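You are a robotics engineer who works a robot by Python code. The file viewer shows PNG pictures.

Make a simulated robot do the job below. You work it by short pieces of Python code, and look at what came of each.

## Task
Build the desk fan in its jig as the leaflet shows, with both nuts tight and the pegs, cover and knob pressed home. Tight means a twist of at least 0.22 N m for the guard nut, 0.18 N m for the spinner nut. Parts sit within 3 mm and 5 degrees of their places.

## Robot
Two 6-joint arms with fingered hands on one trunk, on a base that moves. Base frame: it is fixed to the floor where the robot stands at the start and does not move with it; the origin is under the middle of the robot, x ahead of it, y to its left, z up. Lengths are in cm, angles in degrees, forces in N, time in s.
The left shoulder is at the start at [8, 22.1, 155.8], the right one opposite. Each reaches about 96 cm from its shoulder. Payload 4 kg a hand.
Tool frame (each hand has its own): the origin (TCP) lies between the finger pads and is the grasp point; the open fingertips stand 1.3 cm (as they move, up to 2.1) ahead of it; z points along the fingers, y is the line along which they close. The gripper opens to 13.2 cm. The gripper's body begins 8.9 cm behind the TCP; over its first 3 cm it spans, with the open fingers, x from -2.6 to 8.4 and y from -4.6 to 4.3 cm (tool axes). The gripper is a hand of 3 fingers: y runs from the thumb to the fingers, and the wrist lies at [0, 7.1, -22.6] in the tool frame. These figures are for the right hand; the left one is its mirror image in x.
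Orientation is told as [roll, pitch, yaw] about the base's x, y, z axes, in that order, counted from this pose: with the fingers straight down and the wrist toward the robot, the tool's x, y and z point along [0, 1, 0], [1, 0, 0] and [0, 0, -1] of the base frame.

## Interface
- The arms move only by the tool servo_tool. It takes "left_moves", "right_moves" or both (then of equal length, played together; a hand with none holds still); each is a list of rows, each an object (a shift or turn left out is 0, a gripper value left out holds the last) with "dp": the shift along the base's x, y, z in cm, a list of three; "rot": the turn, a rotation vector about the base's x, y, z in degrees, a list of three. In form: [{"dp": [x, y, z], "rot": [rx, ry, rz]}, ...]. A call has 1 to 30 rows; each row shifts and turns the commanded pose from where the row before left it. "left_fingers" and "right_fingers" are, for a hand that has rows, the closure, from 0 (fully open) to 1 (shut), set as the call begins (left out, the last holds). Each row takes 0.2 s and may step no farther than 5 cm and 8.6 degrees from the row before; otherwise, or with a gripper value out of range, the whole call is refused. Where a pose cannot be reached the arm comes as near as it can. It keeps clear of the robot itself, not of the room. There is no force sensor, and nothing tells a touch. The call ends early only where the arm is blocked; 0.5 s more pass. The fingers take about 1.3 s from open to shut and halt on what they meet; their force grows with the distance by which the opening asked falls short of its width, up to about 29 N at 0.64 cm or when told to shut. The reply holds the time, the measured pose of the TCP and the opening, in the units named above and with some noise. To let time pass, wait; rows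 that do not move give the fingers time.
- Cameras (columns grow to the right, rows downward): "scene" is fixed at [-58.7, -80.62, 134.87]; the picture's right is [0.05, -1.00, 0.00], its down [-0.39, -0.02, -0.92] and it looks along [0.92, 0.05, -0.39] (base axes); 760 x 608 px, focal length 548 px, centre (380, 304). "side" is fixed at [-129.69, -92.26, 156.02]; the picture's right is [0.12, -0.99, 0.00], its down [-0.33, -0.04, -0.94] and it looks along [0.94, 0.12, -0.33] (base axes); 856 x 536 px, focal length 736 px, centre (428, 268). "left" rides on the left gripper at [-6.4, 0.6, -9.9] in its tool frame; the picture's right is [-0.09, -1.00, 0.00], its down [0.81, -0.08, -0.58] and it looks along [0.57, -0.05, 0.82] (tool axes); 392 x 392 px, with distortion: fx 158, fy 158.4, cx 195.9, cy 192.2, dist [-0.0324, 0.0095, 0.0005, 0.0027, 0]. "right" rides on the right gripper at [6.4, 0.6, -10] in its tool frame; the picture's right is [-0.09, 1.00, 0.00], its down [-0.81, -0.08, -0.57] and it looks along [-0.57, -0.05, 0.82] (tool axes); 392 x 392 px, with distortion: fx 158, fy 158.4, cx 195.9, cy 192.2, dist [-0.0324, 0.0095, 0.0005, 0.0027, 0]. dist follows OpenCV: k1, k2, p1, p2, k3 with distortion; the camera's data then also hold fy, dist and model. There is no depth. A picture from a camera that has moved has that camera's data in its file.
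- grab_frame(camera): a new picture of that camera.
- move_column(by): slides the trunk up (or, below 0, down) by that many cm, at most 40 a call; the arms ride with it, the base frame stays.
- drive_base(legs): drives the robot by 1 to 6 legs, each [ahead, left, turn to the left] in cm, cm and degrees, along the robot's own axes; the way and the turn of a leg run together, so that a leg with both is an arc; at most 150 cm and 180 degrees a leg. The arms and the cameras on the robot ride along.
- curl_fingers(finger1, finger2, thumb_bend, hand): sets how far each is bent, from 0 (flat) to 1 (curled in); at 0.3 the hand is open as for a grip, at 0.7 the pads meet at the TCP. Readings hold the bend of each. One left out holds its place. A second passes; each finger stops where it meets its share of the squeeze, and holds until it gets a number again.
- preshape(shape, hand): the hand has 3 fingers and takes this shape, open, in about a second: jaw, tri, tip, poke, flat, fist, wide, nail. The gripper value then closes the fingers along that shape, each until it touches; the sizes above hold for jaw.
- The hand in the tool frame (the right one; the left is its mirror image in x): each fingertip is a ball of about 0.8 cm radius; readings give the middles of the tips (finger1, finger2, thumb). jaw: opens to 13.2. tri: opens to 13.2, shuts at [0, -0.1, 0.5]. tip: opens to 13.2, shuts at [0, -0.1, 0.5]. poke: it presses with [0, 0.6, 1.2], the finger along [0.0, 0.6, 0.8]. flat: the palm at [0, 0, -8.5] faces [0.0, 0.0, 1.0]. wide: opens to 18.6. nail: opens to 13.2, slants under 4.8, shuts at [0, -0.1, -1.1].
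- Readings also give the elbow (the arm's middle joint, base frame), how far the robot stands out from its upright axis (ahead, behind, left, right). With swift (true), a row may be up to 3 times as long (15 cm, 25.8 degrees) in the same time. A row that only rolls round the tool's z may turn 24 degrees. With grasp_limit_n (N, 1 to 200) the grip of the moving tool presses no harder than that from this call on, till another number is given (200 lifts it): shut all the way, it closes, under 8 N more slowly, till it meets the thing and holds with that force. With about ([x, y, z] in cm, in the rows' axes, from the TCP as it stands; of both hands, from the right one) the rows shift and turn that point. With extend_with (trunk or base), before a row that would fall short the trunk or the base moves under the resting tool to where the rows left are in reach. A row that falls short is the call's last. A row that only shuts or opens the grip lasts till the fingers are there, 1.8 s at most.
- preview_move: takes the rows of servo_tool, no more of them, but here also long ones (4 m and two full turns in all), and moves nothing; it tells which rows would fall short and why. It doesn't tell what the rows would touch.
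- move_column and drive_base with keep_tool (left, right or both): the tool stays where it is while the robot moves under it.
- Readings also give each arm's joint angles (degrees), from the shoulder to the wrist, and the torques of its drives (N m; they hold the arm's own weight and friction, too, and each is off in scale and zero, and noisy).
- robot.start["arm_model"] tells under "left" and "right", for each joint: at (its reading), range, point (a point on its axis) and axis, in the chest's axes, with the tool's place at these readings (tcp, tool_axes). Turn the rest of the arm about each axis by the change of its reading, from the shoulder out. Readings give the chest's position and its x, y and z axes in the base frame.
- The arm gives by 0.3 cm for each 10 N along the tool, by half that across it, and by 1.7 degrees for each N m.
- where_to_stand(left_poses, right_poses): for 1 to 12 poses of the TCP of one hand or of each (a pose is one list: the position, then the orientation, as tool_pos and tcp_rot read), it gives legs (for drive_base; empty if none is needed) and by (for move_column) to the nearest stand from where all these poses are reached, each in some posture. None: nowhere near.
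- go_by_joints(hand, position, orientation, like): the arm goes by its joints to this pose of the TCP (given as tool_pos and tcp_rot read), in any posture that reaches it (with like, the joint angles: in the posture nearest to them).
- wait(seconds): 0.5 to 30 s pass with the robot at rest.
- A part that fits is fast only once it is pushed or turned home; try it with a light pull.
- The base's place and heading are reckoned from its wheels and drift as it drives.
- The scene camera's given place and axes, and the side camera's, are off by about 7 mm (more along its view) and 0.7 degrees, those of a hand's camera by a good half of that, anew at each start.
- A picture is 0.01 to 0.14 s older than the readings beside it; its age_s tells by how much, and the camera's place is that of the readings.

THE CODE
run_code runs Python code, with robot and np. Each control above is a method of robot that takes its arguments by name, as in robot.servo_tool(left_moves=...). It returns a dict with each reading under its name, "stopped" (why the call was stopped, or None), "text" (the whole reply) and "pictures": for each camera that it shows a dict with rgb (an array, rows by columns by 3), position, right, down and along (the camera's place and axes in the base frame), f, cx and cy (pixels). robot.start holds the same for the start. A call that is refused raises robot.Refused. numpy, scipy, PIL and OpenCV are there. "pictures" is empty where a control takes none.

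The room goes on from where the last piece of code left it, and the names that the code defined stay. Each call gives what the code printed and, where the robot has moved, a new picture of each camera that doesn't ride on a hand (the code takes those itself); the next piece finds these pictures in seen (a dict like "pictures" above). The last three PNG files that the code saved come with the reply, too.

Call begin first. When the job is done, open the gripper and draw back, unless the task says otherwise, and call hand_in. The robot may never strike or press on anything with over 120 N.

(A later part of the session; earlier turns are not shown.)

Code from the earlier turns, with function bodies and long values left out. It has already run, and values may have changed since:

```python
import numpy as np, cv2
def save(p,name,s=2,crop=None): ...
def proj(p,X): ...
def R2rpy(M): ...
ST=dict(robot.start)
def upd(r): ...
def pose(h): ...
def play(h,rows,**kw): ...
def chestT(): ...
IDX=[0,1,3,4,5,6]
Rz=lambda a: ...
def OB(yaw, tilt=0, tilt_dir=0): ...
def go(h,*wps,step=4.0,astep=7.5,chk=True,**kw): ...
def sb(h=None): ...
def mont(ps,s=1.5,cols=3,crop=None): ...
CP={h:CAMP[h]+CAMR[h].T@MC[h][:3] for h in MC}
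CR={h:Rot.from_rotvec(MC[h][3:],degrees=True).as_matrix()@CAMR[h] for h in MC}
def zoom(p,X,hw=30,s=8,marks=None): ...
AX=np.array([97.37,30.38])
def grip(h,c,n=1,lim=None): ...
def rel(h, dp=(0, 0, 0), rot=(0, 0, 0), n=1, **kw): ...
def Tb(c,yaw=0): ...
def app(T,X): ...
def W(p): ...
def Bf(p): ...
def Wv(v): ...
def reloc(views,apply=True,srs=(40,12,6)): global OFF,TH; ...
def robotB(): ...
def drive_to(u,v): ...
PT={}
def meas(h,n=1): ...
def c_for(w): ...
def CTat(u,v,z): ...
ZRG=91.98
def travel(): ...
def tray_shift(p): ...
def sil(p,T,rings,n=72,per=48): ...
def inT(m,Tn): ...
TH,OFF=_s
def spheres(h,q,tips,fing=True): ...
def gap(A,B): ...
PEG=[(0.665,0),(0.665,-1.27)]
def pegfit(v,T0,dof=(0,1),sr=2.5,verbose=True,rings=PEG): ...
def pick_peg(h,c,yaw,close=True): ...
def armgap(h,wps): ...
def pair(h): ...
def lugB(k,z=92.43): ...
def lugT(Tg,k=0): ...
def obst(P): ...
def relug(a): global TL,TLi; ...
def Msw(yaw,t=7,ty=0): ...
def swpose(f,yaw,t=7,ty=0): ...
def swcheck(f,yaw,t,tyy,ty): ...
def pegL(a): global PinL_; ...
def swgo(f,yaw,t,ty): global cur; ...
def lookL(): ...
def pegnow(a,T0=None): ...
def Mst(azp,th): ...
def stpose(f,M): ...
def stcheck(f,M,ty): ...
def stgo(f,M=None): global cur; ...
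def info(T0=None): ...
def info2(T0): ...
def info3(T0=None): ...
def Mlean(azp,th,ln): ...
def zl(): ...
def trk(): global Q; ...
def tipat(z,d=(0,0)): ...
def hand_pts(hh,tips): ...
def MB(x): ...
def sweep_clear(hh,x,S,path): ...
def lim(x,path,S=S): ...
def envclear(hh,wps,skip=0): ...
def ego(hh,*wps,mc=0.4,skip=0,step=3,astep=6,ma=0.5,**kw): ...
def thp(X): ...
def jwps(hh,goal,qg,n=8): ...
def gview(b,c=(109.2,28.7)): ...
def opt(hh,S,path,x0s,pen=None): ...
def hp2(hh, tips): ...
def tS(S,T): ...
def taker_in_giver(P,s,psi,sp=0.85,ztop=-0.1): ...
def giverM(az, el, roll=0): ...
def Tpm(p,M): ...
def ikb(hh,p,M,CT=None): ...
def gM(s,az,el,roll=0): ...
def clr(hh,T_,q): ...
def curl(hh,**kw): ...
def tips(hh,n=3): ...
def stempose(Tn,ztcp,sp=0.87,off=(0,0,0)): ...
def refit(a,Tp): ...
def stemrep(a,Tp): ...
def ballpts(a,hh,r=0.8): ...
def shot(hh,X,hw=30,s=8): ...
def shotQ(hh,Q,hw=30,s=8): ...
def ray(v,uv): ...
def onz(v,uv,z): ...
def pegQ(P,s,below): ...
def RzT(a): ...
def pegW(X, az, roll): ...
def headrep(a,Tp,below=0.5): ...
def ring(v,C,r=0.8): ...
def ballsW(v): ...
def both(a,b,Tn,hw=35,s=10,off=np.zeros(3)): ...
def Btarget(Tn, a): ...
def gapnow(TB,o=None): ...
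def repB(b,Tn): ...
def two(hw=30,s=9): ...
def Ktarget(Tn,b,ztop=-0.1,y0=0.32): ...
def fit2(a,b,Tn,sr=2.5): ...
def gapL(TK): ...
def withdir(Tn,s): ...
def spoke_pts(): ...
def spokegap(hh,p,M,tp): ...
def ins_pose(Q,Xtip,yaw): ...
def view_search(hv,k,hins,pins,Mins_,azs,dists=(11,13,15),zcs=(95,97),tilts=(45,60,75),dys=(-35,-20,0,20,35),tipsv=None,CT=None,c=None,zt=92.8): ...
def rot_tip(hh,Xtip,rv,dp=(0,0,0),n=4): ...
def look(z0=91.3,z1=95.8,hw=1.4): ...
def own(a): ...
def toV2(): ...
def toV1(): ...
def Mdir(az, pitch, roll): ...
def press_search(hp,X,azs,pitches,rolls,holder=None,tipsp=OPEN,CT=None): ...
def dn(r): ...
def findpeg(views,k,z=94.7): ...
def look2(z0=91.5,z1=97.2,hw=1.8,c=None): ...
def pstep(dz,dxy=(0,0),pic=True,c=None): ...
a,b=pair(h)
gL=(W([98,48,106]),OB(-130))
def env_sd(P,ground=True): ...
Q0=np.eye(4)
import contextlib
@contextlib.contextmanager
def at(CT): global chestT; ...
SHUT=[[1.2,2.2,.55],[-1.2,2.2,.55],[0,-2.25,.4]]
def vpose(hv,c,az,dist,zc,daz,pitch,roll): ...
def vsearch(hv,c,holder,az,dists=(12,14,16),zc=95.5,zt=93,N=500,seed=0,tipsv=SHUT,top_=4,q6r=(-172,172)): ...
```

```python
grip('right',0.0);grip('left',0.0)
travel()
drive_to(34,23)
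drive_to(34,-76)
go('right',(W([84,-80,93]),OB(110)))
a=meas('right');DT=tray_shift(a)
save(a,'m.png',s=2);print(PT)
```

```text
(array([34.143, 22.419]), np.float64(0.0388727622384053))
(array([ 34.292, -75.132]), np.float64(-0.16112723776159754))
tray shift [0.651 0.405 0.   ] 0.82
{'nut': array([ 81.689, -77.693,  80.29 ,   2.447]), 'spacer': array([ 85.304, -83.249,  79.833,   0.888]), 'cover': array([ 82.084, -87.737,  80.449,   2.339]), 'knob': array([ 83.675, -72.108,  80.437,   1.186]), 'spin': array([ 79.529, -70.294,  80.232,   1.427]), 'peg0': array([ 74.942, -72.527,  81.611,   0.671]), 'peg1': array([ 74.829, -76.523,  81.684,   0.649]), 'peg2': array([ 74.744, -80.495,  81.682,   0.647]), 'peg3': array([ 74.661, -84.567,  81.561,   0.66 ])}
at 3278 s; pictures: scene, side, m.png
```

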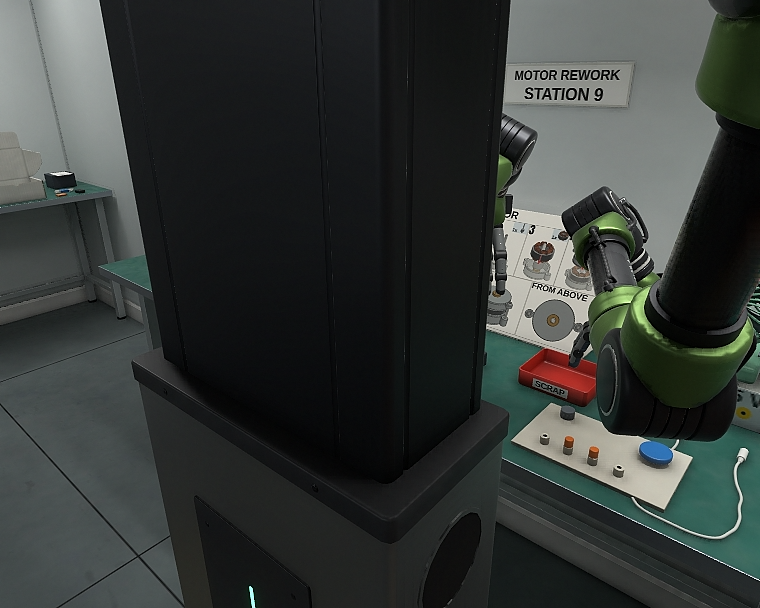

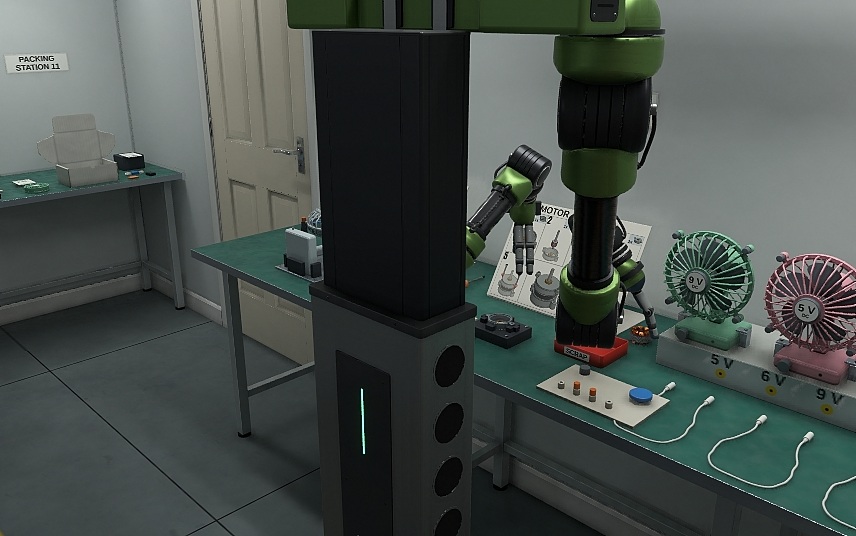

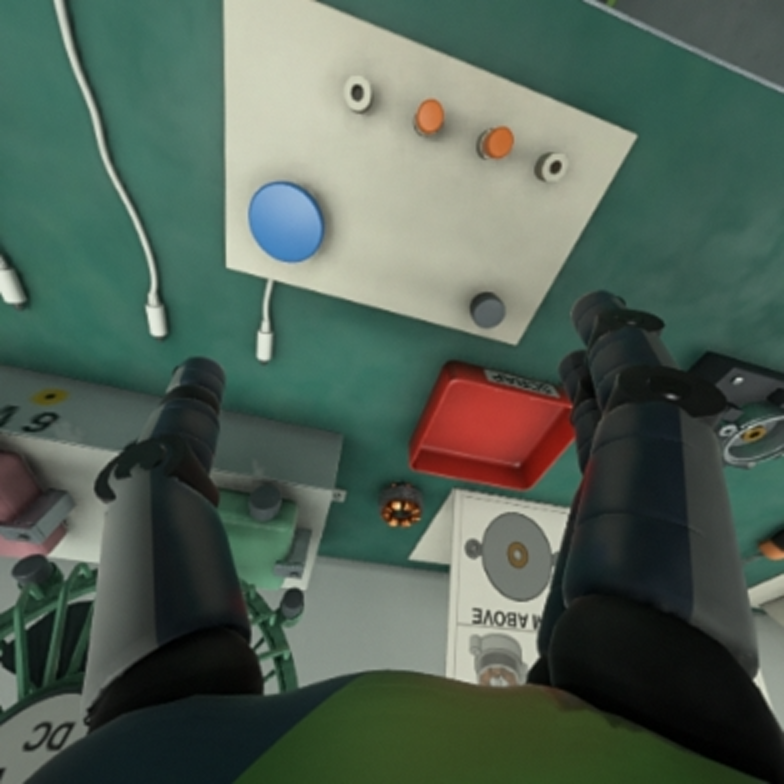

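```python
h='right';c=PT['peg2'][:3]+DT
grip(h,c_for(2.7),lim=200)
go(h,(W([c[0]+1,c[1],90]),OB(150)),step=3)
v,Tp=pick_peg(h,c,150)
print(tips(h,1).tolist())
save(zoom(v,Tp[:3,3],hw=35,s=10,marks=np.vstack([ring(v,C) for C in ballsW(v)]+[app(Tp,sil(v,Tp,PEG,per=40))])),'m.png',s=1)
```

```text
sil (array([ 75.48, -80.16,  81.65]), array([0., 0., 0.]))  n 49 med 0.13
sil (array([ 75.41, -80.15,  81.65]), array([0., 0., 0.]))  n 48 med 0.23
[-0.03  0.27  0.94]
sil (array([ 75.48, -80.18,  81.65]), array([0., 0., 0.]))  n 47 med 0.13
[ 0.09  0.29 -0.  ]
[[1.2, 2.21, 0.66], [-1.19, 2.22, 0.46], [-0.01, -2.3, 0.42]]
at 3287 s; pictures: scene, side, m.png
```

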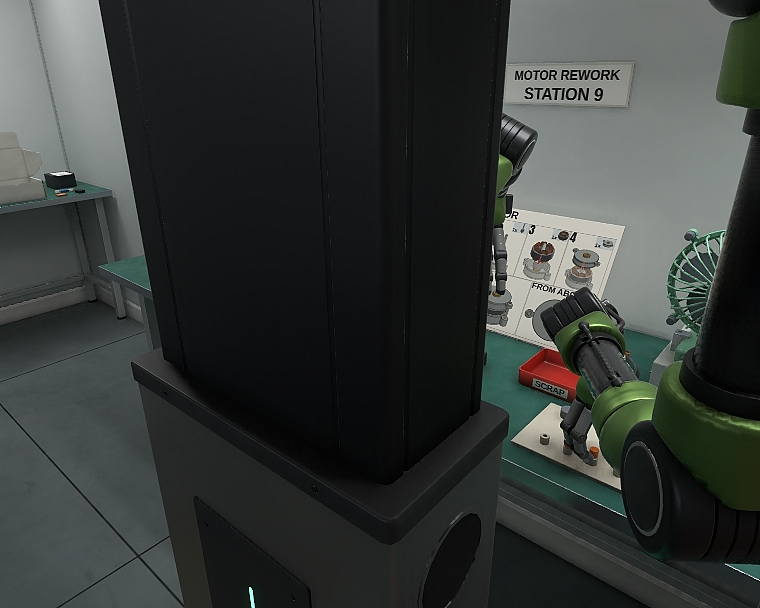

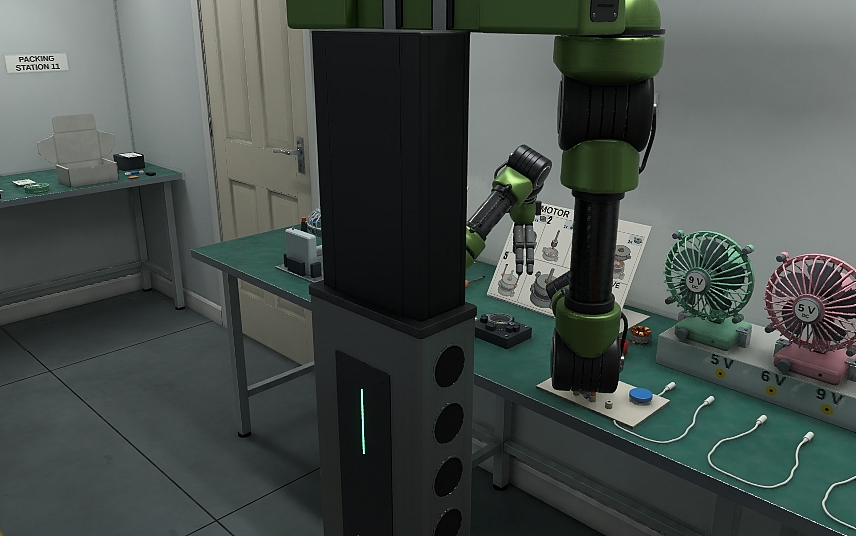

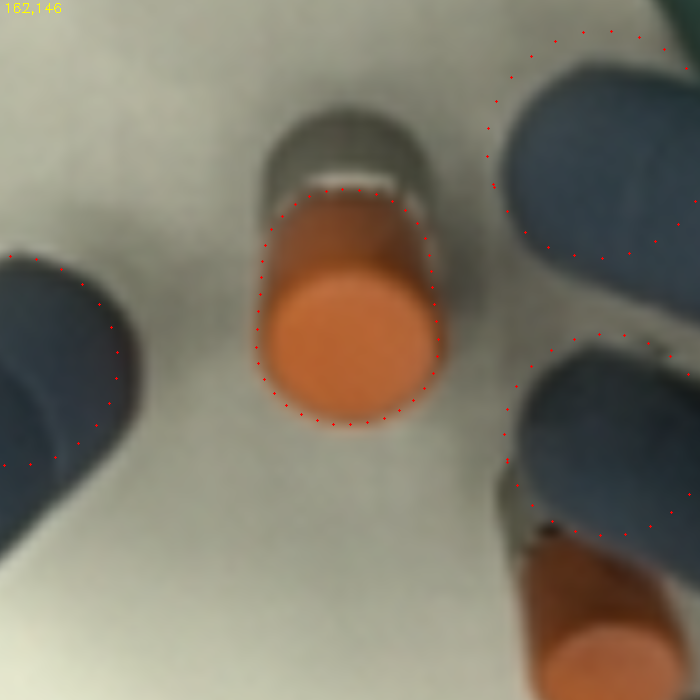

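```python
def trel(hh,d,n=1): M=pose(hh)[1];return play(hh,[{'dp':(M@np.array(d,float)/n).tolist()}]*n)
trel(h,(0.15,-0.15,0.15),n=2)
upd(robot.servo_tool(right_moves=[{'dp':[0,0,0]}],grasp_limit_n=3))
v=meas(h);Tp=pegfit(v,Tp);print(inT(v,Tp)[:3,3].round(2))
ims2=[]
for f,tb in((0.655,0.66),(0.672,0.678),(0.689,0.696)):
    curl(h,finger1=f,finger2=f,thumb_bend=tb);upd(robot.wait(seconds=0.5));print(tips(h,1).tolist());a=meas(h);own(a)
Tp=pegfit(a,Tp);print(inT(a,Tp)[:3,3].round(2))
save(np.hstack(ims2),'m.png',s=1)
```

```text
sil (array([ 75.45, -80.19,  81.65]), array([0., 0., 0.]))  n 48 med 0.2
[-0.16  0.44 -0.13]
[[1.22, 1.65, 0.52], [-1.14, 1.69, 0.42], [0.01, -1.59, 0.32]]
[[1.16, 1.37, 0.56], [-1.19, 1.38, 0.53], [0.08, -1.48, 0.33]]
[[1.16, 1.2, 0.45], [-1.18, 1.16, 0.55], [0.09, -1.07, 0.44]]
sil (array([ 75.38, -80.22,  81.65]), array([0., 0., 0.]))  n 24 med 0.26
[-0.09  0.48 -0.13]
at 3297 s; pictures: scene, side, m.png
```

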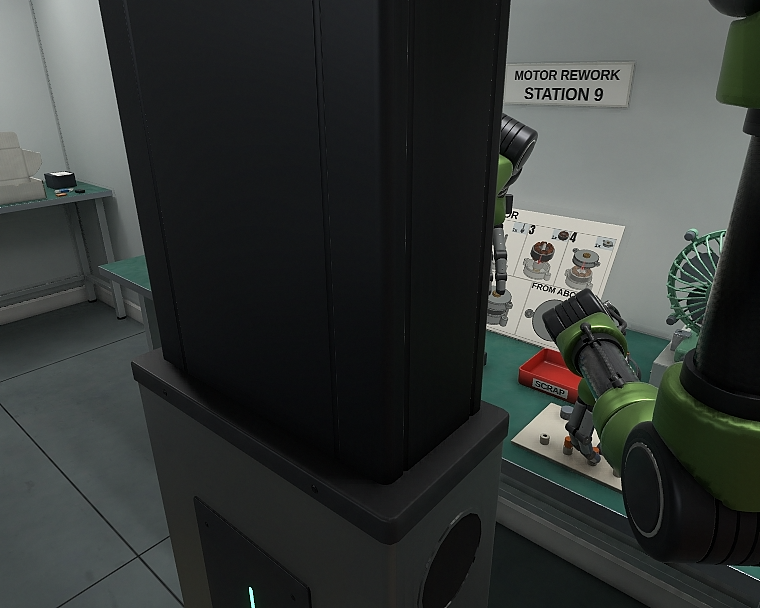

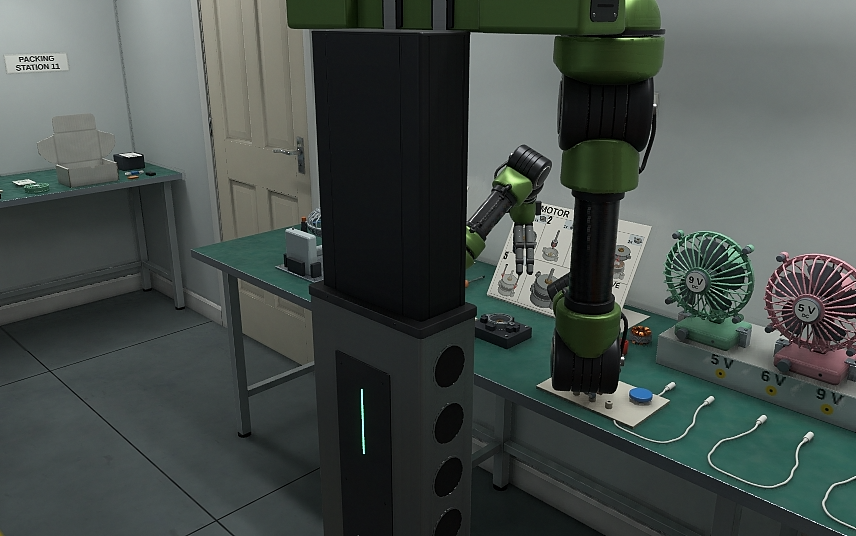

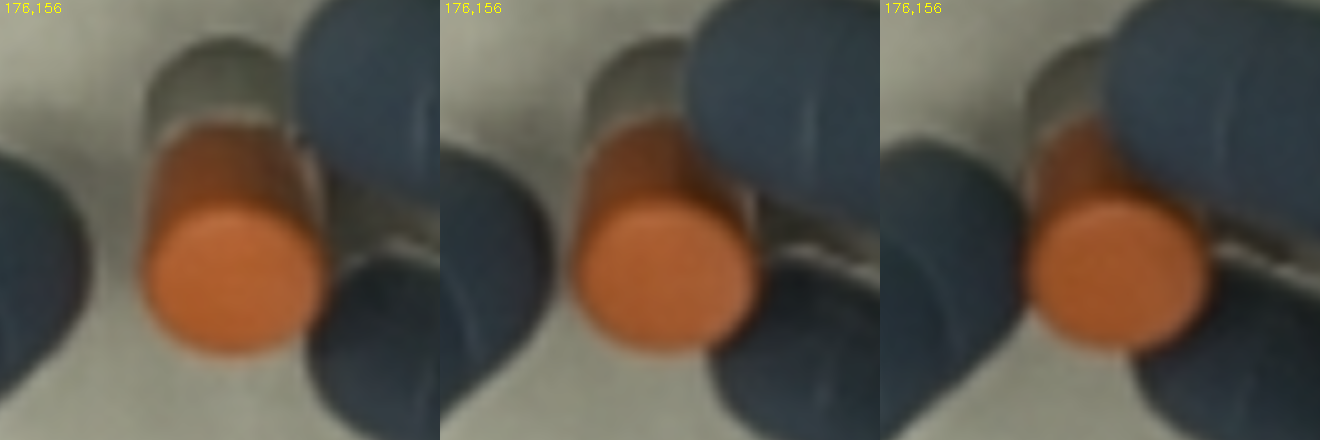

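```python
ims2=[]
curl(h,finger1=0.695,finger2=0.695,thumb_bend=0.701);upd(robot.wait(seconds=0.5));print(tips(h,1).tolist());a=meas(h);own(a)
rel(h,(0,0,0.6),n=4);a=meas(h);own(a);print(tips(h,1).tolist())
upd(robot.wait(seconds=15));a=meas(h);own(a);print(tips(h,1).tolist())
save(np.hstack(ims2),'m.png',s=1)
```

```text
[[1.2, 0.92, 0.61], [-1.18, 1.16, 0.55], [-0.05, -1.04, 0.44]]
[[1.2, 0.92, 0.61], [-1.18, 1.16, 0.55], [-0.05, -1.04, 0.44]]
[[1.2, 0.92, 0.61], [-1.18, 1.16, 0.55], [-0.05, -1.04, 0.44]]
at 3317 s; pictures: scene, side, m.png
```

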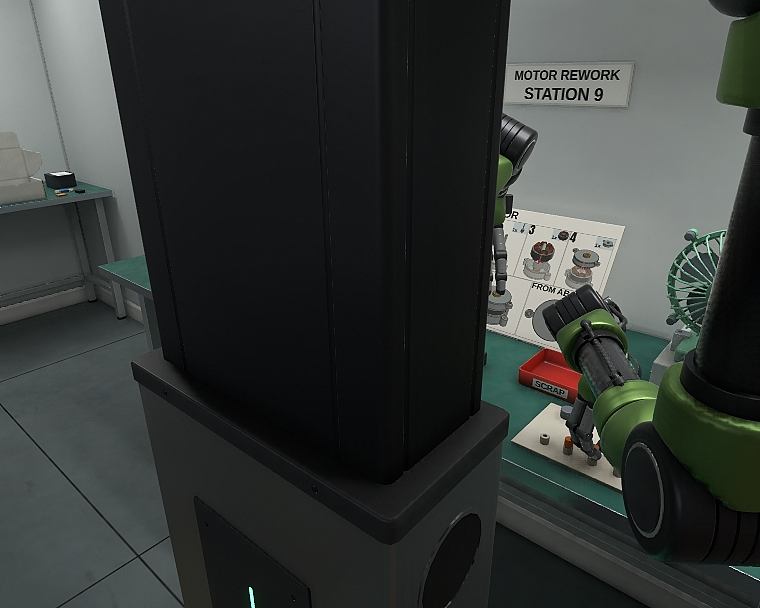

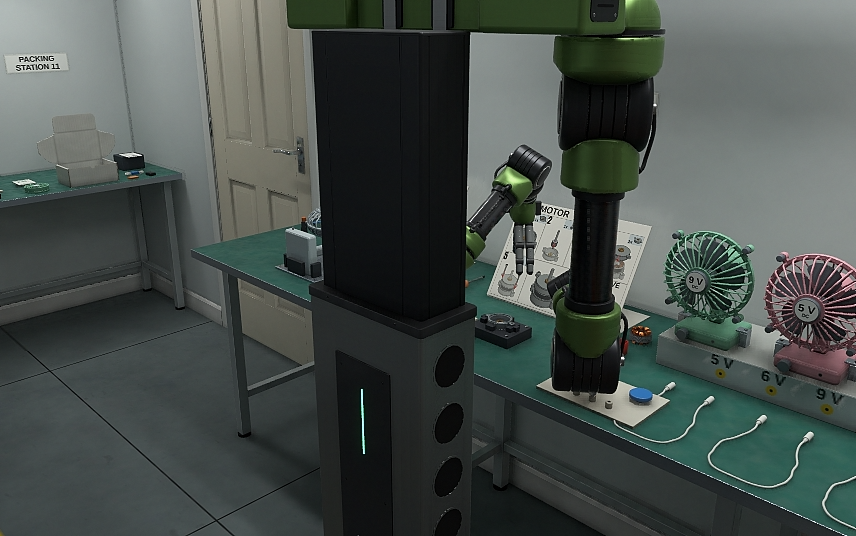

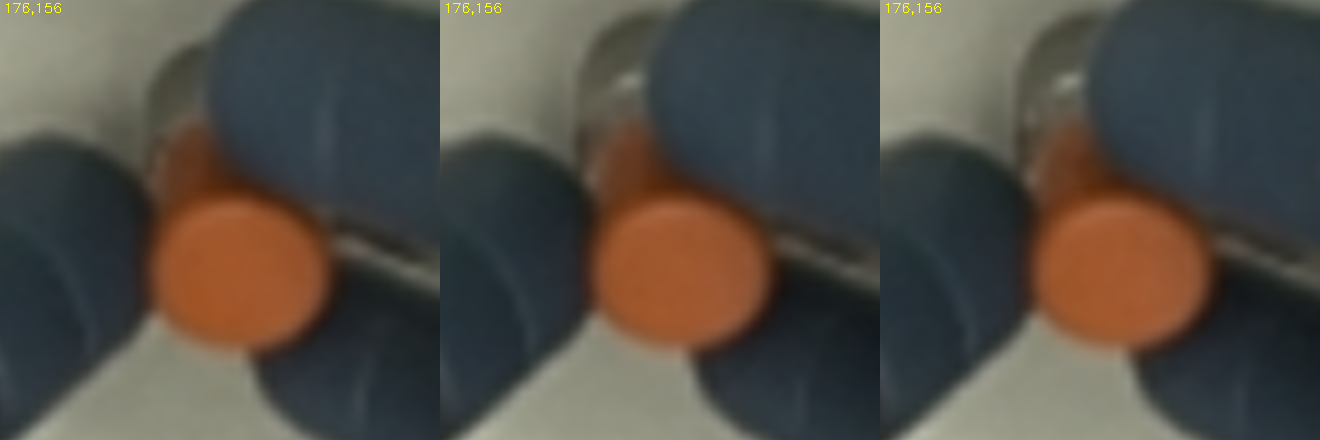

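```python
ims2=[]
rel(h,(0,0,2.0),n=6)
go(h,(W([83,-81,90]),OB(135)),step=2,astep=4)
a=meas(h);own(a)
go('right',(W([86,-92,101]),OB(120)),step=2,astep=4)
a=meas(h);own(a)
drive_to(34,45)
a=meas(h);own(a);print(tips(h,1).tolist())
save(np.hstack(ims2),'m.png',s=1);sb()
```

```text
(array([34.304, 44.209]), np.float64(-1.5611272377615961))
[[1.2, 0.92, 0.61], [-1.18, 1.16, 0.55], [-0.05, -1.04, 0.44]]
left t 3331.2 B [ 82.697  63.581 103.006] rpy [   0.1     -0.1   -136.561] open 13.05 q [ -11.2    3.9  125.8  -32.9 -102.1 -139.2]
right t 3331.2 B [ 85.742  26.599 100.956] rpy [  0.2     0.1   118.939] open 0.83 q [ -16.2   11.1  112.5  -40.8 -106.9 -122.4]
at 3331 s; pictures: scene, side, m.png
```

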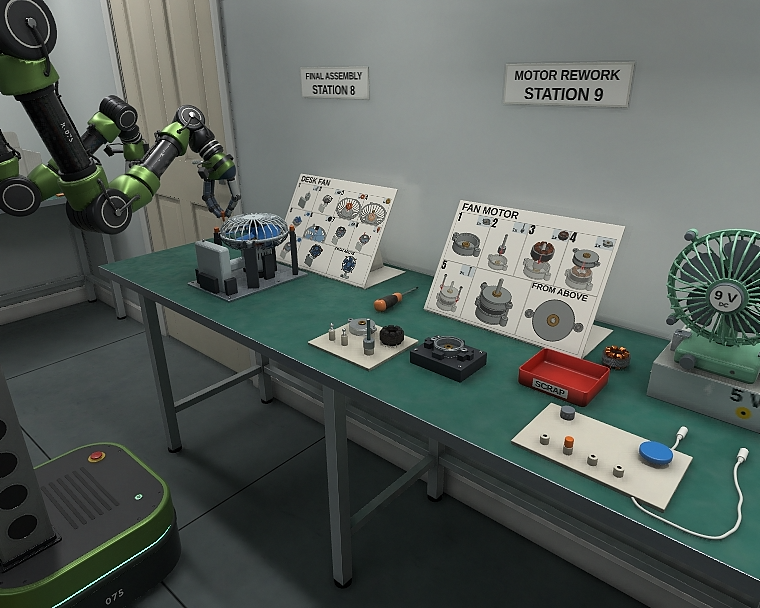

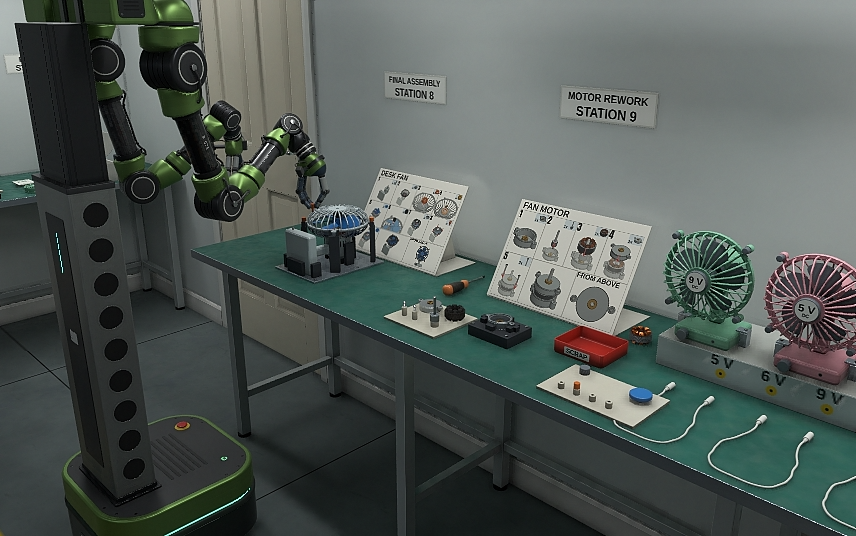

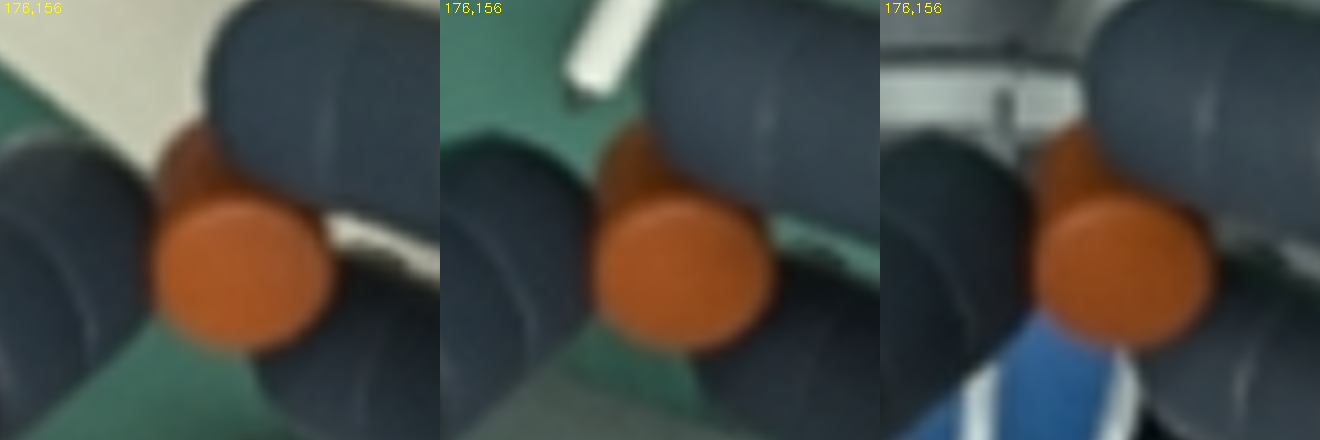

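```python
ego('left',(W([86,76,101]),OB(-136)),mc=2,ma=2)
ego('right',(W([84,38,101]),OB(118)),(W([87,47,101]),OB(114)),mc=2,ma=2,step=2)
drive_to(44,45)
sb()
gL=(W([102,64,103]),OB(-150,15,-60));ego('left',gL,mc=2,ma=1.5)
a,b=pair('right');reloc([a,b]);TA=Tb([*AX,ZRG],-0.9)
save(mont([a,b],s=2,cols=2),'m.png',s=1)
```

```text
hand 21.44 arm 30.64 margin 16 err 0.00 gap 18.2
hand 4.95 arm 17.38 margin -2 err 0.00 gap 7.8
Traceback (most recent call last):
  File "code356", line 2, in <module>
    ego('right',(W([84,38,101]),OB(118)),(W([87,47,101]),OB(114)),mc=2,ma=2,step=2)
    ~~~^^^^^^^^^^^^^^^^^^^^^^^^^^^^^^^^^^^^^^^^^^^^^^^^^^^^^^^^^^^^^^^^^^^^^^^^^^^^
  File "code250", line 14, in ego
    if c[0]<mc or c[1]<0.2 or c[2]<1 or c[3]>0.3 or g<ma: raise RuntimeError('not moved')
                                                          ^^^^^^^^^^^^^^^^^^^^^^^^^^^^^^^
RuntimeError: not moved
at 3333 s; pictures: scene, side
```

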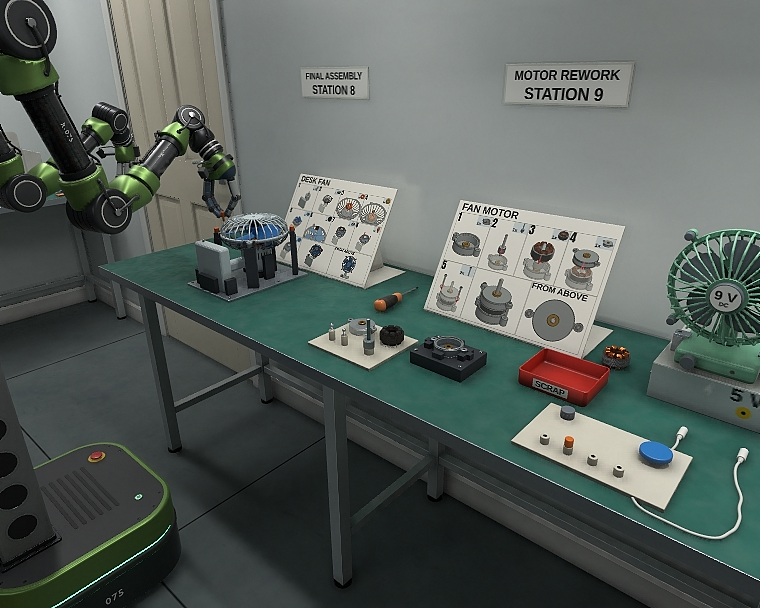

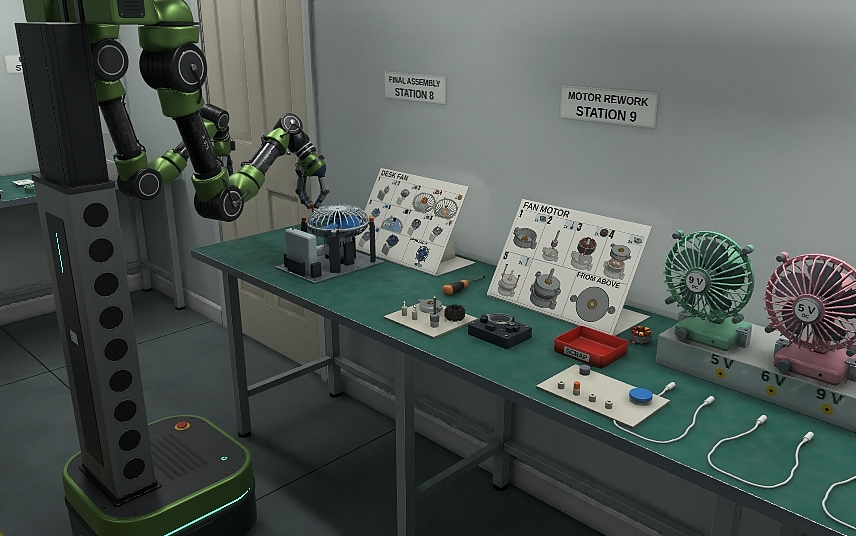

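```python
ego('right',(W([84,38,100]),OB(132)),(W([87,47,99.5]),OB(132)),mc=2,ma=2,step=2)
drive_to(44,45)
sb()
gL=(W([102,64,103]),OB(-150,15,-60));ego('left',gL,mc=2,ma=1.5)
a,b=pair('right');reloc([a,b]);TA=Tb([*AX,ZRG],-0.9)
save(mont([a,b],s=2,cols=2),'m.png',s=1)
```

```text
hand 4.88 arm 17.14 margin 8 err 0.00 gap 8.8
(array([44.168, 45.902]), np.float64(0.13887276223839962))
left t 3337.5 B [ 94.624  78.332 101.146] rpy [   0.2      0.2   -134.661] open 13.05 q [   8.7    5.9  119.5  -22.5  -91.  -150.7]
right t 3337.5 B [96.462 49.215 99.296] rpy [ -0.1     0.2   133.539] open 0.81 q [ -38.1   21.9   94.   -42.  -106.2 -111. ]
hand 20.20 arm 25.45 margin 23 err 0.00 gap 0.9
Traceback (most recent call last):
  File "code357", line 4, in <module>
    gL=(W([102,64,103]),OB(-150,15,-60));ego('left',gL,mc=2,ma=1.5)
                                         ~~~^^^^^^^^^^^^^^^^^^^^^^^
  File "code250", line 14, in ego
    if c[0]<mc or c[1]<0.2 or c[2]<1 or c[3]>0.3 or g<ma: raise RuntimeError('not moved')
                                                          ^^^^^^^^^^^^^^^^^^^^^^^^^^^^^^^
RuntimeError: not moved
at 3338 s; pictures: scene, side
```

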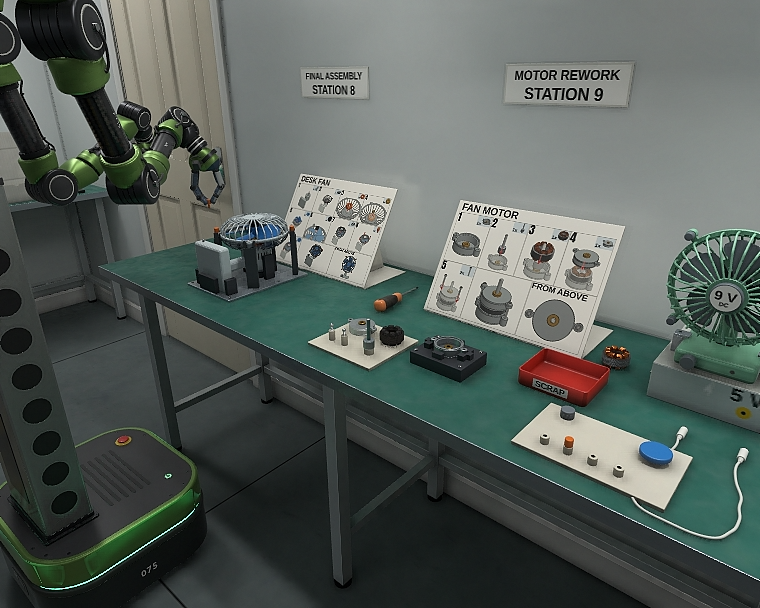

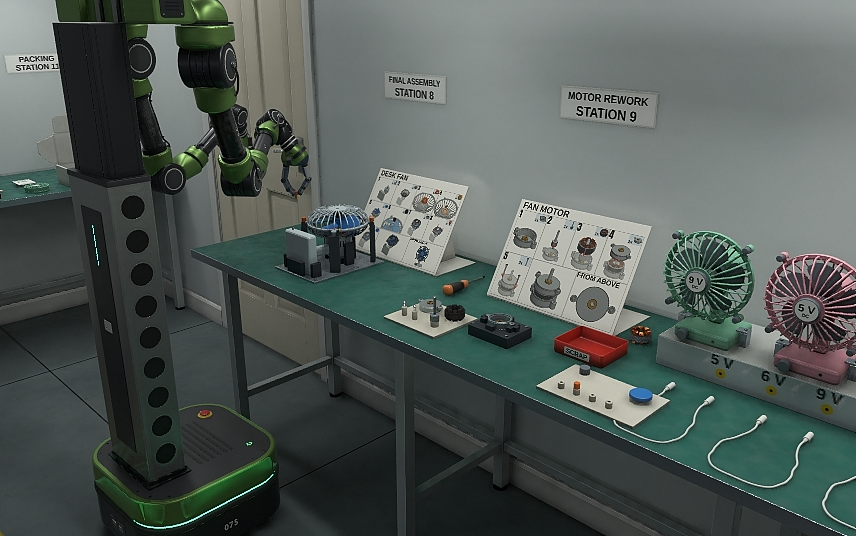

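```python
import inspect
a,b=pair('right')
save(np.hstack([a['rgb'],b['rgb']]),'ab') if False else None
```

```text
at 3338 s; pictures: scene, side
```

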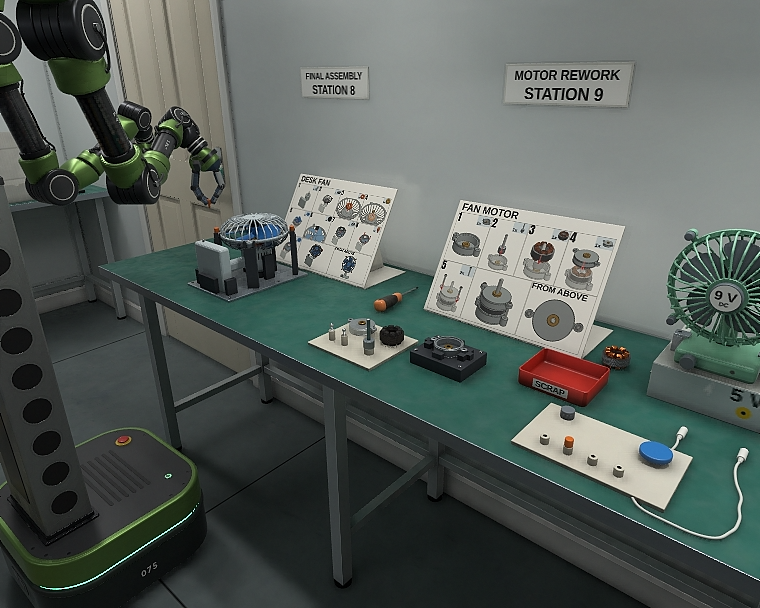

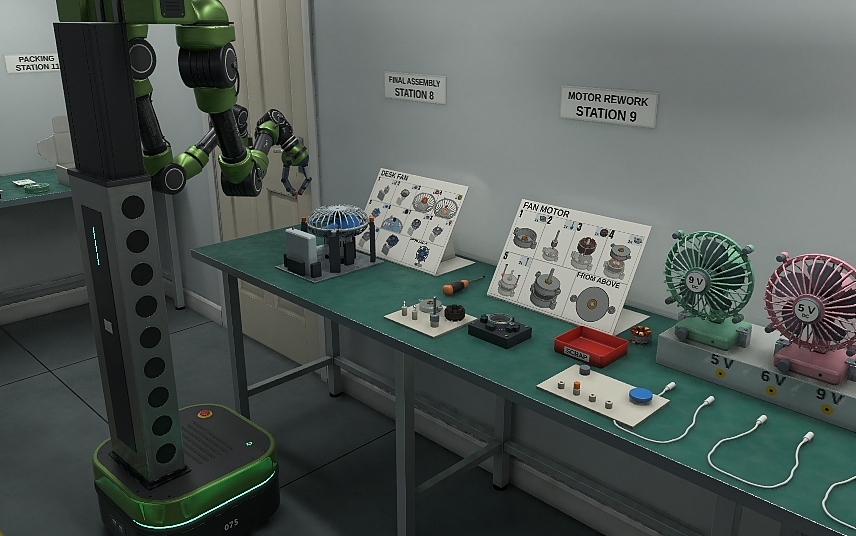

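```python
k=0;h='right'
save(mont([a,b],s=2,cols=2),'ab.png',s=1)
sb()
print(robotB(),TH,OFF)
VP=vpose('left',lugB(0),-66,13,95.5,0,12,-118);print(Bf(VP[0]),R2rpy(Rz(-TH)@VP[1]));print(ikb('left',*VP))
print(Q0)
```

```text
left t 3338.0 B [ 94.632  78.338 101.166] rpy [   0.2      0.2   -134.661] open 13.05 q [   8.7    5.9  119.6  -22.5  -91.  -150.8]
right t 3338.0 B [96.47  49.222 99.316] rpy [ -0.2     0.2   133.539] open 0.81 q [ -38.1   21.9   94.1  -42.  -106.2 -111. ]
(array([44.182, 45.901]), np.float64(0.13887276223839962)) -40.8388727622384 [1.348 2.666 0.094]
[108.854  43.704  90.155] [-65.641 -59.729   2.643]
(array([ -4.207,  24.38 ,   0.   ,  54.344,  45.089, -80.246, -55.041]), np.float64(4.9133865466153616e-14), np.float64(34.75375686323798))
[[ 1.    0.    0.    0.  ]
 [ 0.   -1.    0.    0.35]
 [ 0.    0.   -1.   -0.15]
 [ 0.    0.    0.    1.  ]]
at 3338 s; pictures: ab.png
```

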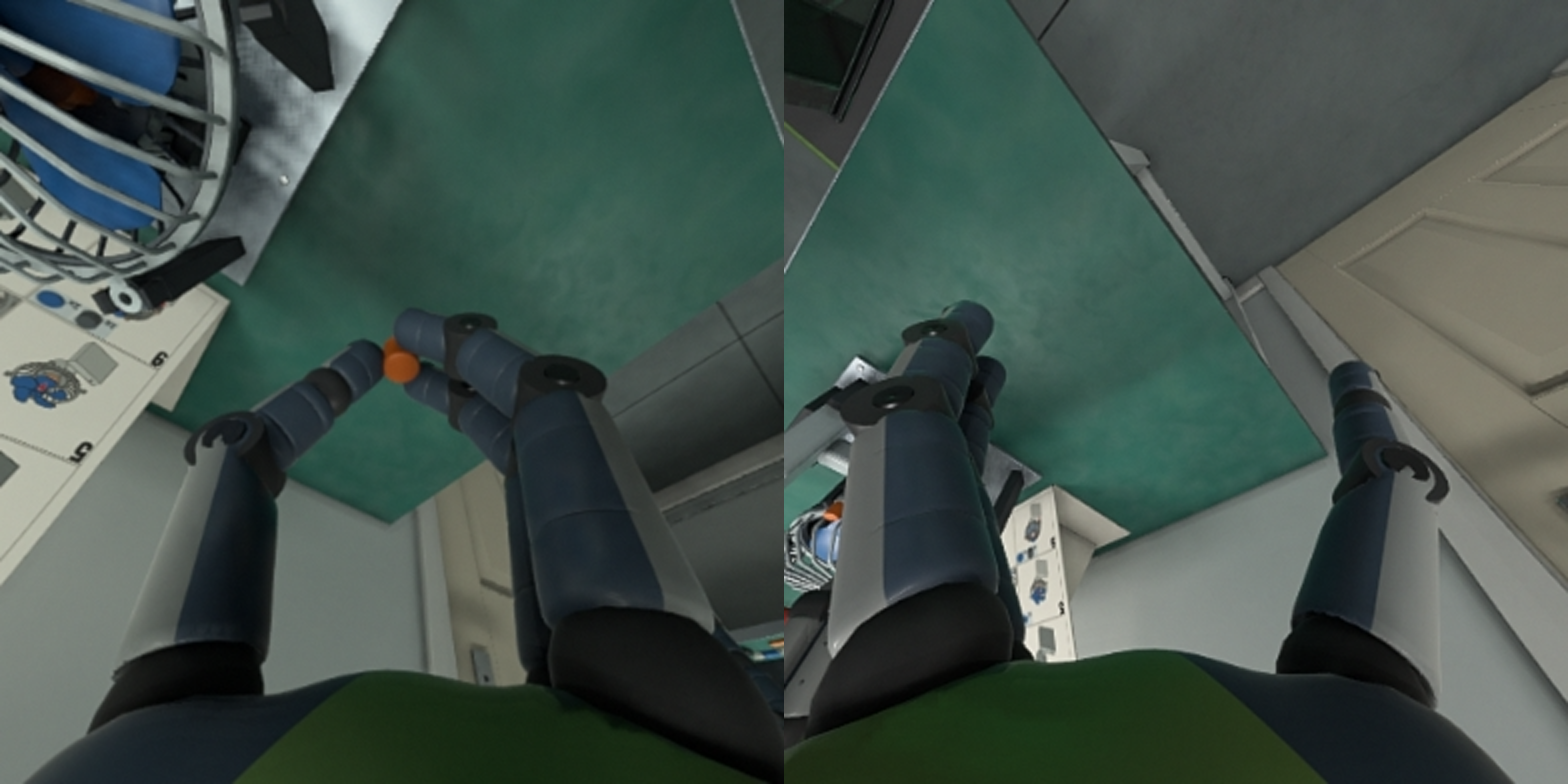

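```python
try: reloc([a,b],apply=False)
except Exception as e: print('reloc',e)
TA=Tb([*AX,ZRG],-0.9)
im=cv2.resize(a['rgb'],None,fx=3,fy=3,interpolation=cv2.INTER_CUBIC)
for X in [W(lugB(j)) for j in range(4)]:
    u,v=proj(a,X)[0];print(u,v);cv2.circle(im,(int(u*3+1),int(v*3+1)),4,(255,0,0),-1)
save(im,'a.png',s=1)
```

```text
reloc n [7, 20] med 0.06 axis shift [ 0.123 -0.442 -0.01 ] dTH -0.72
67.3617244938896 150.21765723493897
125.71052942839518 -25.55504767315051
-7200.467794503086 -9693.69585196953
-221.070688987176 -6.8254172068472485
at 3338 s; pictures: a.png
```

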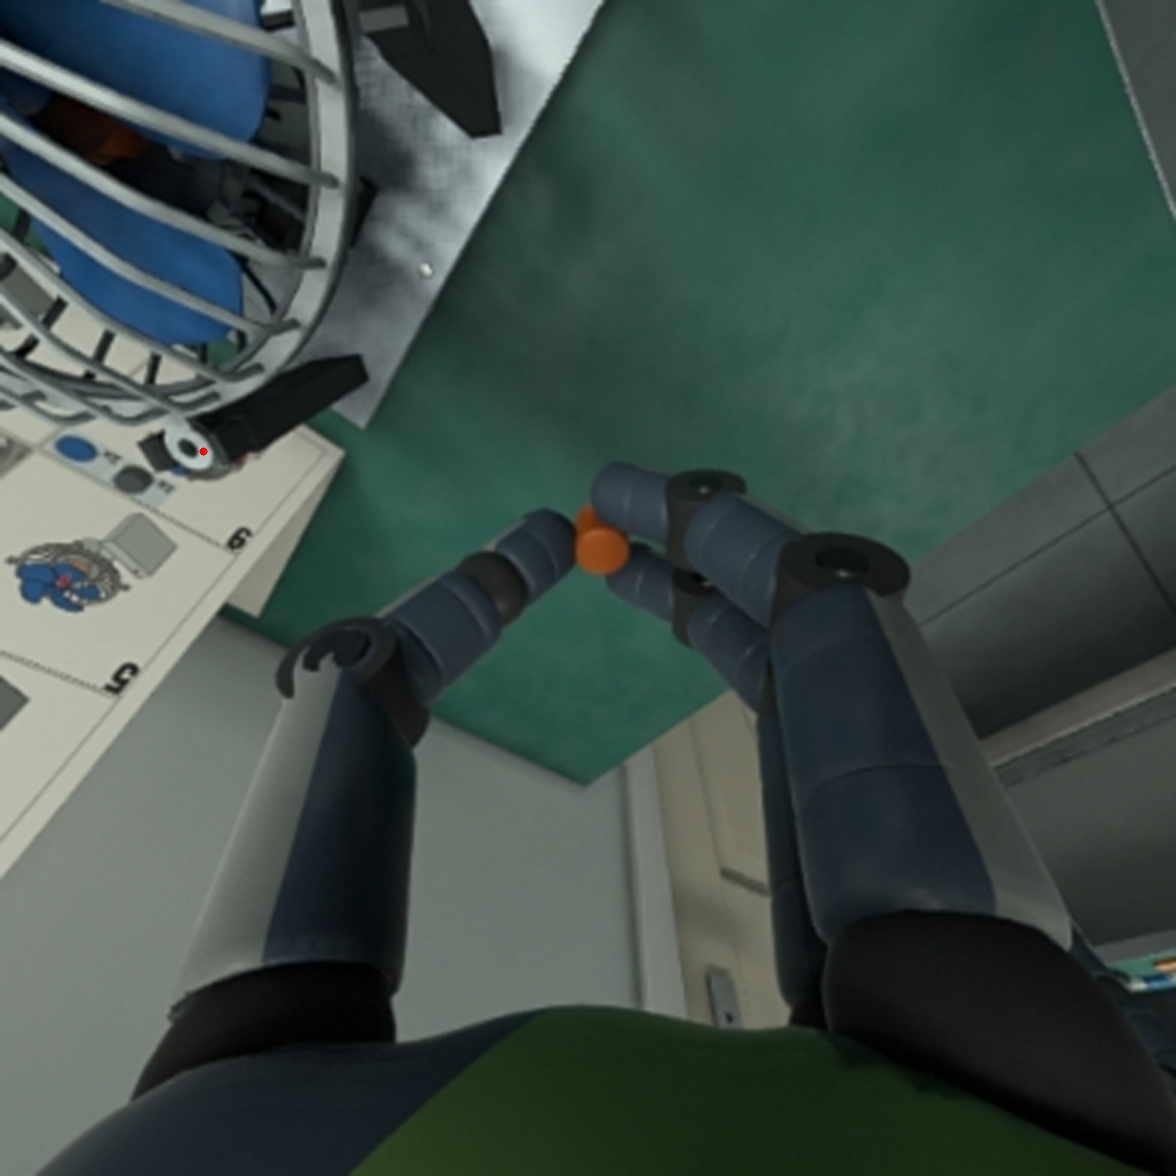

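```python
reloc([a,b]);TA=Tb([*AX,ZRG],-0.9)
p1=ins_pose(Q0,W([*lugB(0)[:2],96.0]),128);print(Bf(p1[0]))
ego('right',(W([99,46,99.5]),OB(132)),p1,step=2,astep=4)
ego('left',(W([100,60,105]),OB(-130)))
a,b=pair('right');reloc([a,b],apply=False);sb()
save(mont([a,b],s=2,cols=2),'ab.png',s=1)
```

```text
reloc n [7, 20] med 0.06 axis shift [ 0.123 -0.442 -0.01 ] dTH -0.72
[105.456  37.731  98.55 ]
hand 2.06 arm 13.59 margin 11 err 0.00 gap 11.0
hand 16.20 arm 24.60 margin 10 err 0.00 gap 3.3
reloc n [36, 47] med 0.15 axis shift [0.052 0.061 0.028] dTH 0.05
left t 3342.8 B [ 99.987  59.972 105.145] rpy [  -0.1      0.    -129.836] open 13.05 q [ -17.3   19.8  107.9  -37.8 -105.4 -131.1]
right t 3342.8 B [105.574  37.755  98.525] rpy [  0.2     0.    127.864] open 0.81 q [ -21.5   25.8   86.7  -38.8  -97.6 -116.1]
at 3343 s; pictures: scene, side, ab.png
```

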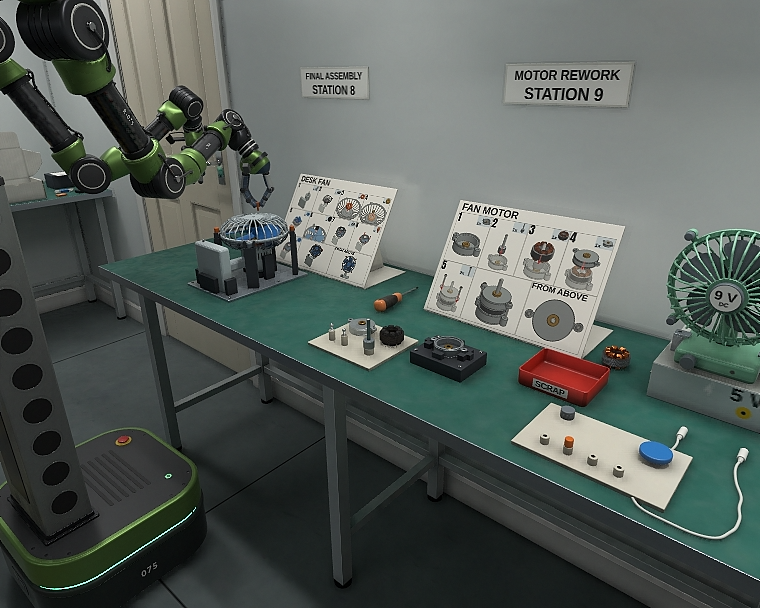

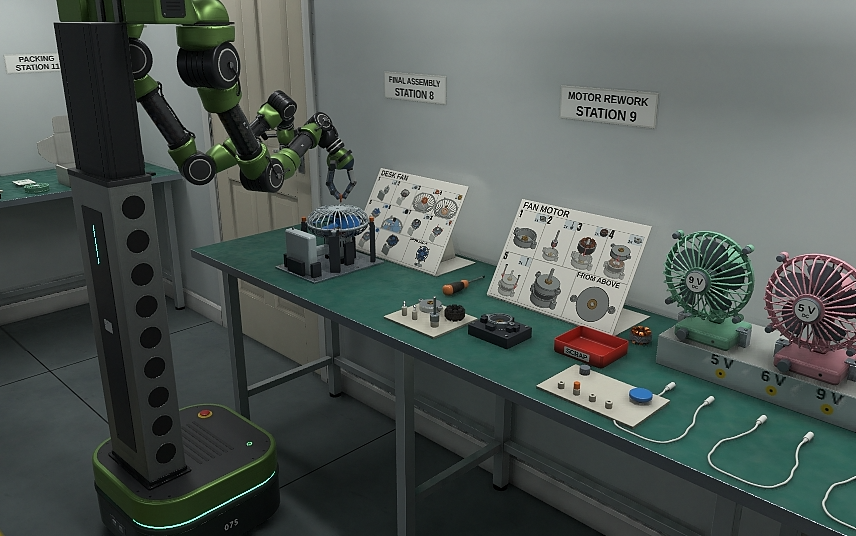

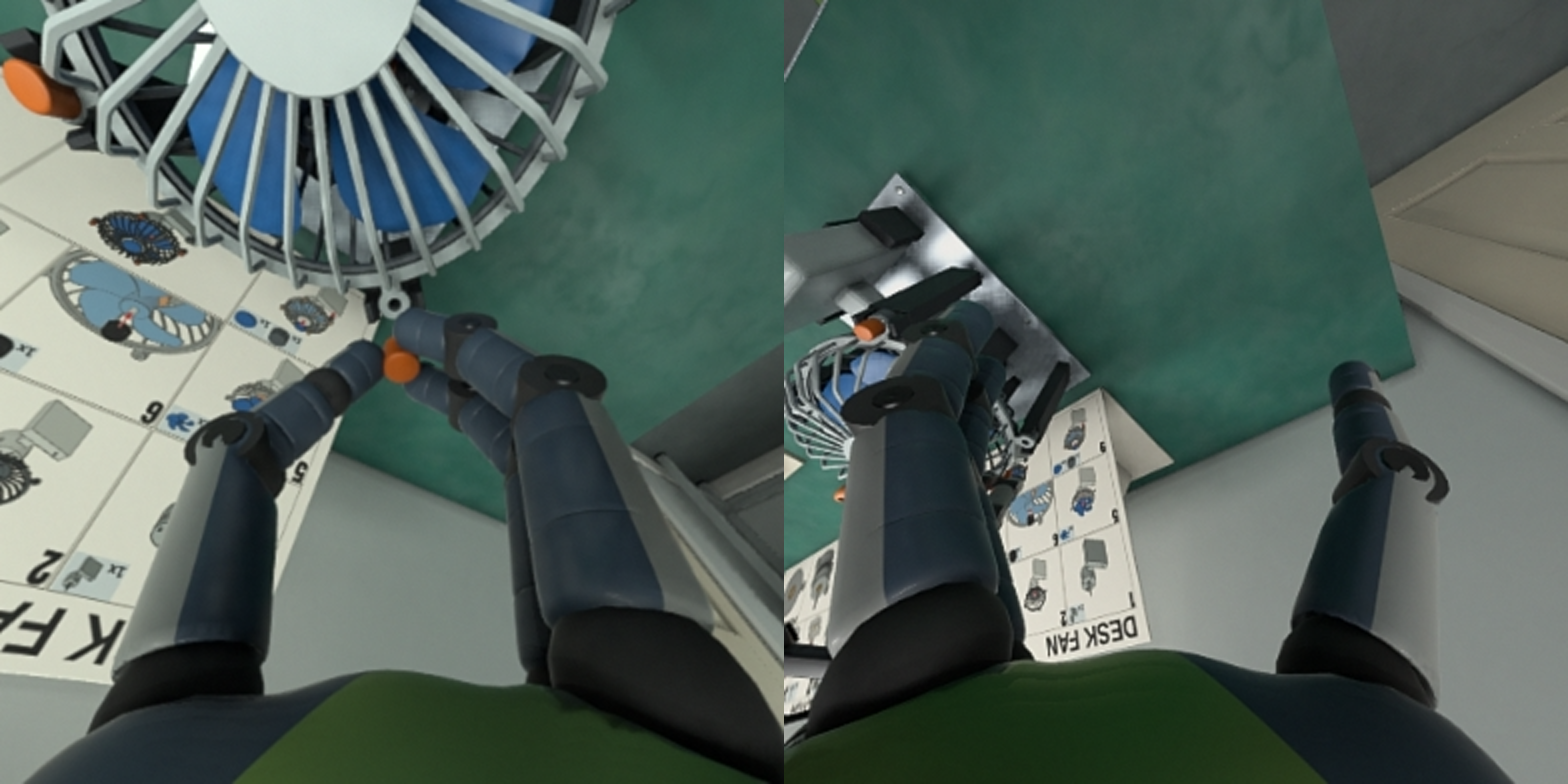

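```python
grip('left',0.8,n=1)
print(ST['left_fingertips'],ST['right_fingertips'])
VP=vpose('left',lugB(0),-66,13,95.5,0,12,-118);qg=ikb('left',*VP)[0]
wp=jwps('left',VP,qg,8)
for p,M in wp: print(Bf(p).round(1),R2rpy(Rz(-TH)@M).round(0))
print(envclear('left',wp),armgap('left',wp))
VP2=(VP[0]+Wv([-5,10,2]),VP[1]);qg2=ikb('left',*VP2)[0];wp2=jwps('left',VP2,qg2,8)+[VP]
for p,M in wp2: print(Bf(p).round(1),R2rpy(Rz(-TH)@M).round(0))
print(envclear('left',wp2),armgap('left',wp2))
```

```text
[[-1.17, 2.0, 0.52], [1.22, 2.05, 0.49], [0.02, -2.17, 0.34]] [[1.2, 0.92, 0.61], [-1.18, 1.16, 0.55], [-0.05, -1.04, 0.44]]
[101.4  56.8 101.5] [   5.   -9. -128.]
[102.5  53.4  98.2] [  10.  -19. -125.]
[103.3  50.3  95.6] [  13.  -30. -121.]
[103.9  47.5  93.8] [  14.  -42. -113.]
[104.7  45.2  92.5] [  10.  -54. -101.]
[105.8  43.8  91.7] [ -6. -65. -76.]
[107.2  43.2  91. ] [-39. -68. -34.]
[108.9  43.7  90.2] [-66. -60.   3.]
(1.7, 12.55, 12, 0.0) 2.156036586017599
[100.4  58.3 101.7] [   5.   -9. -126.]
[100.7  56.6  98.6] [   9.  -19. -122.]
[100.9  54.9  96.2] [  11.  -30. -115.]
[101.1  53.6  94.5] [  10.  -42. -106.]
[101.4  52.6  93.4] [  5. -53. -93.]
[102.   52.3  92.8] [-10. -62. -69.]
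[102.8  52.6  92.5] [-39. -66. -32.]
[103.9  53.7  92.2] [-66. -60.   3.]
[108.9  43.7  90.2] [-66. -60.   3.]
(3.85, 12.55, 11, 0.0) 3.508072108619351
at 3345 s; pictures: scene, side
```

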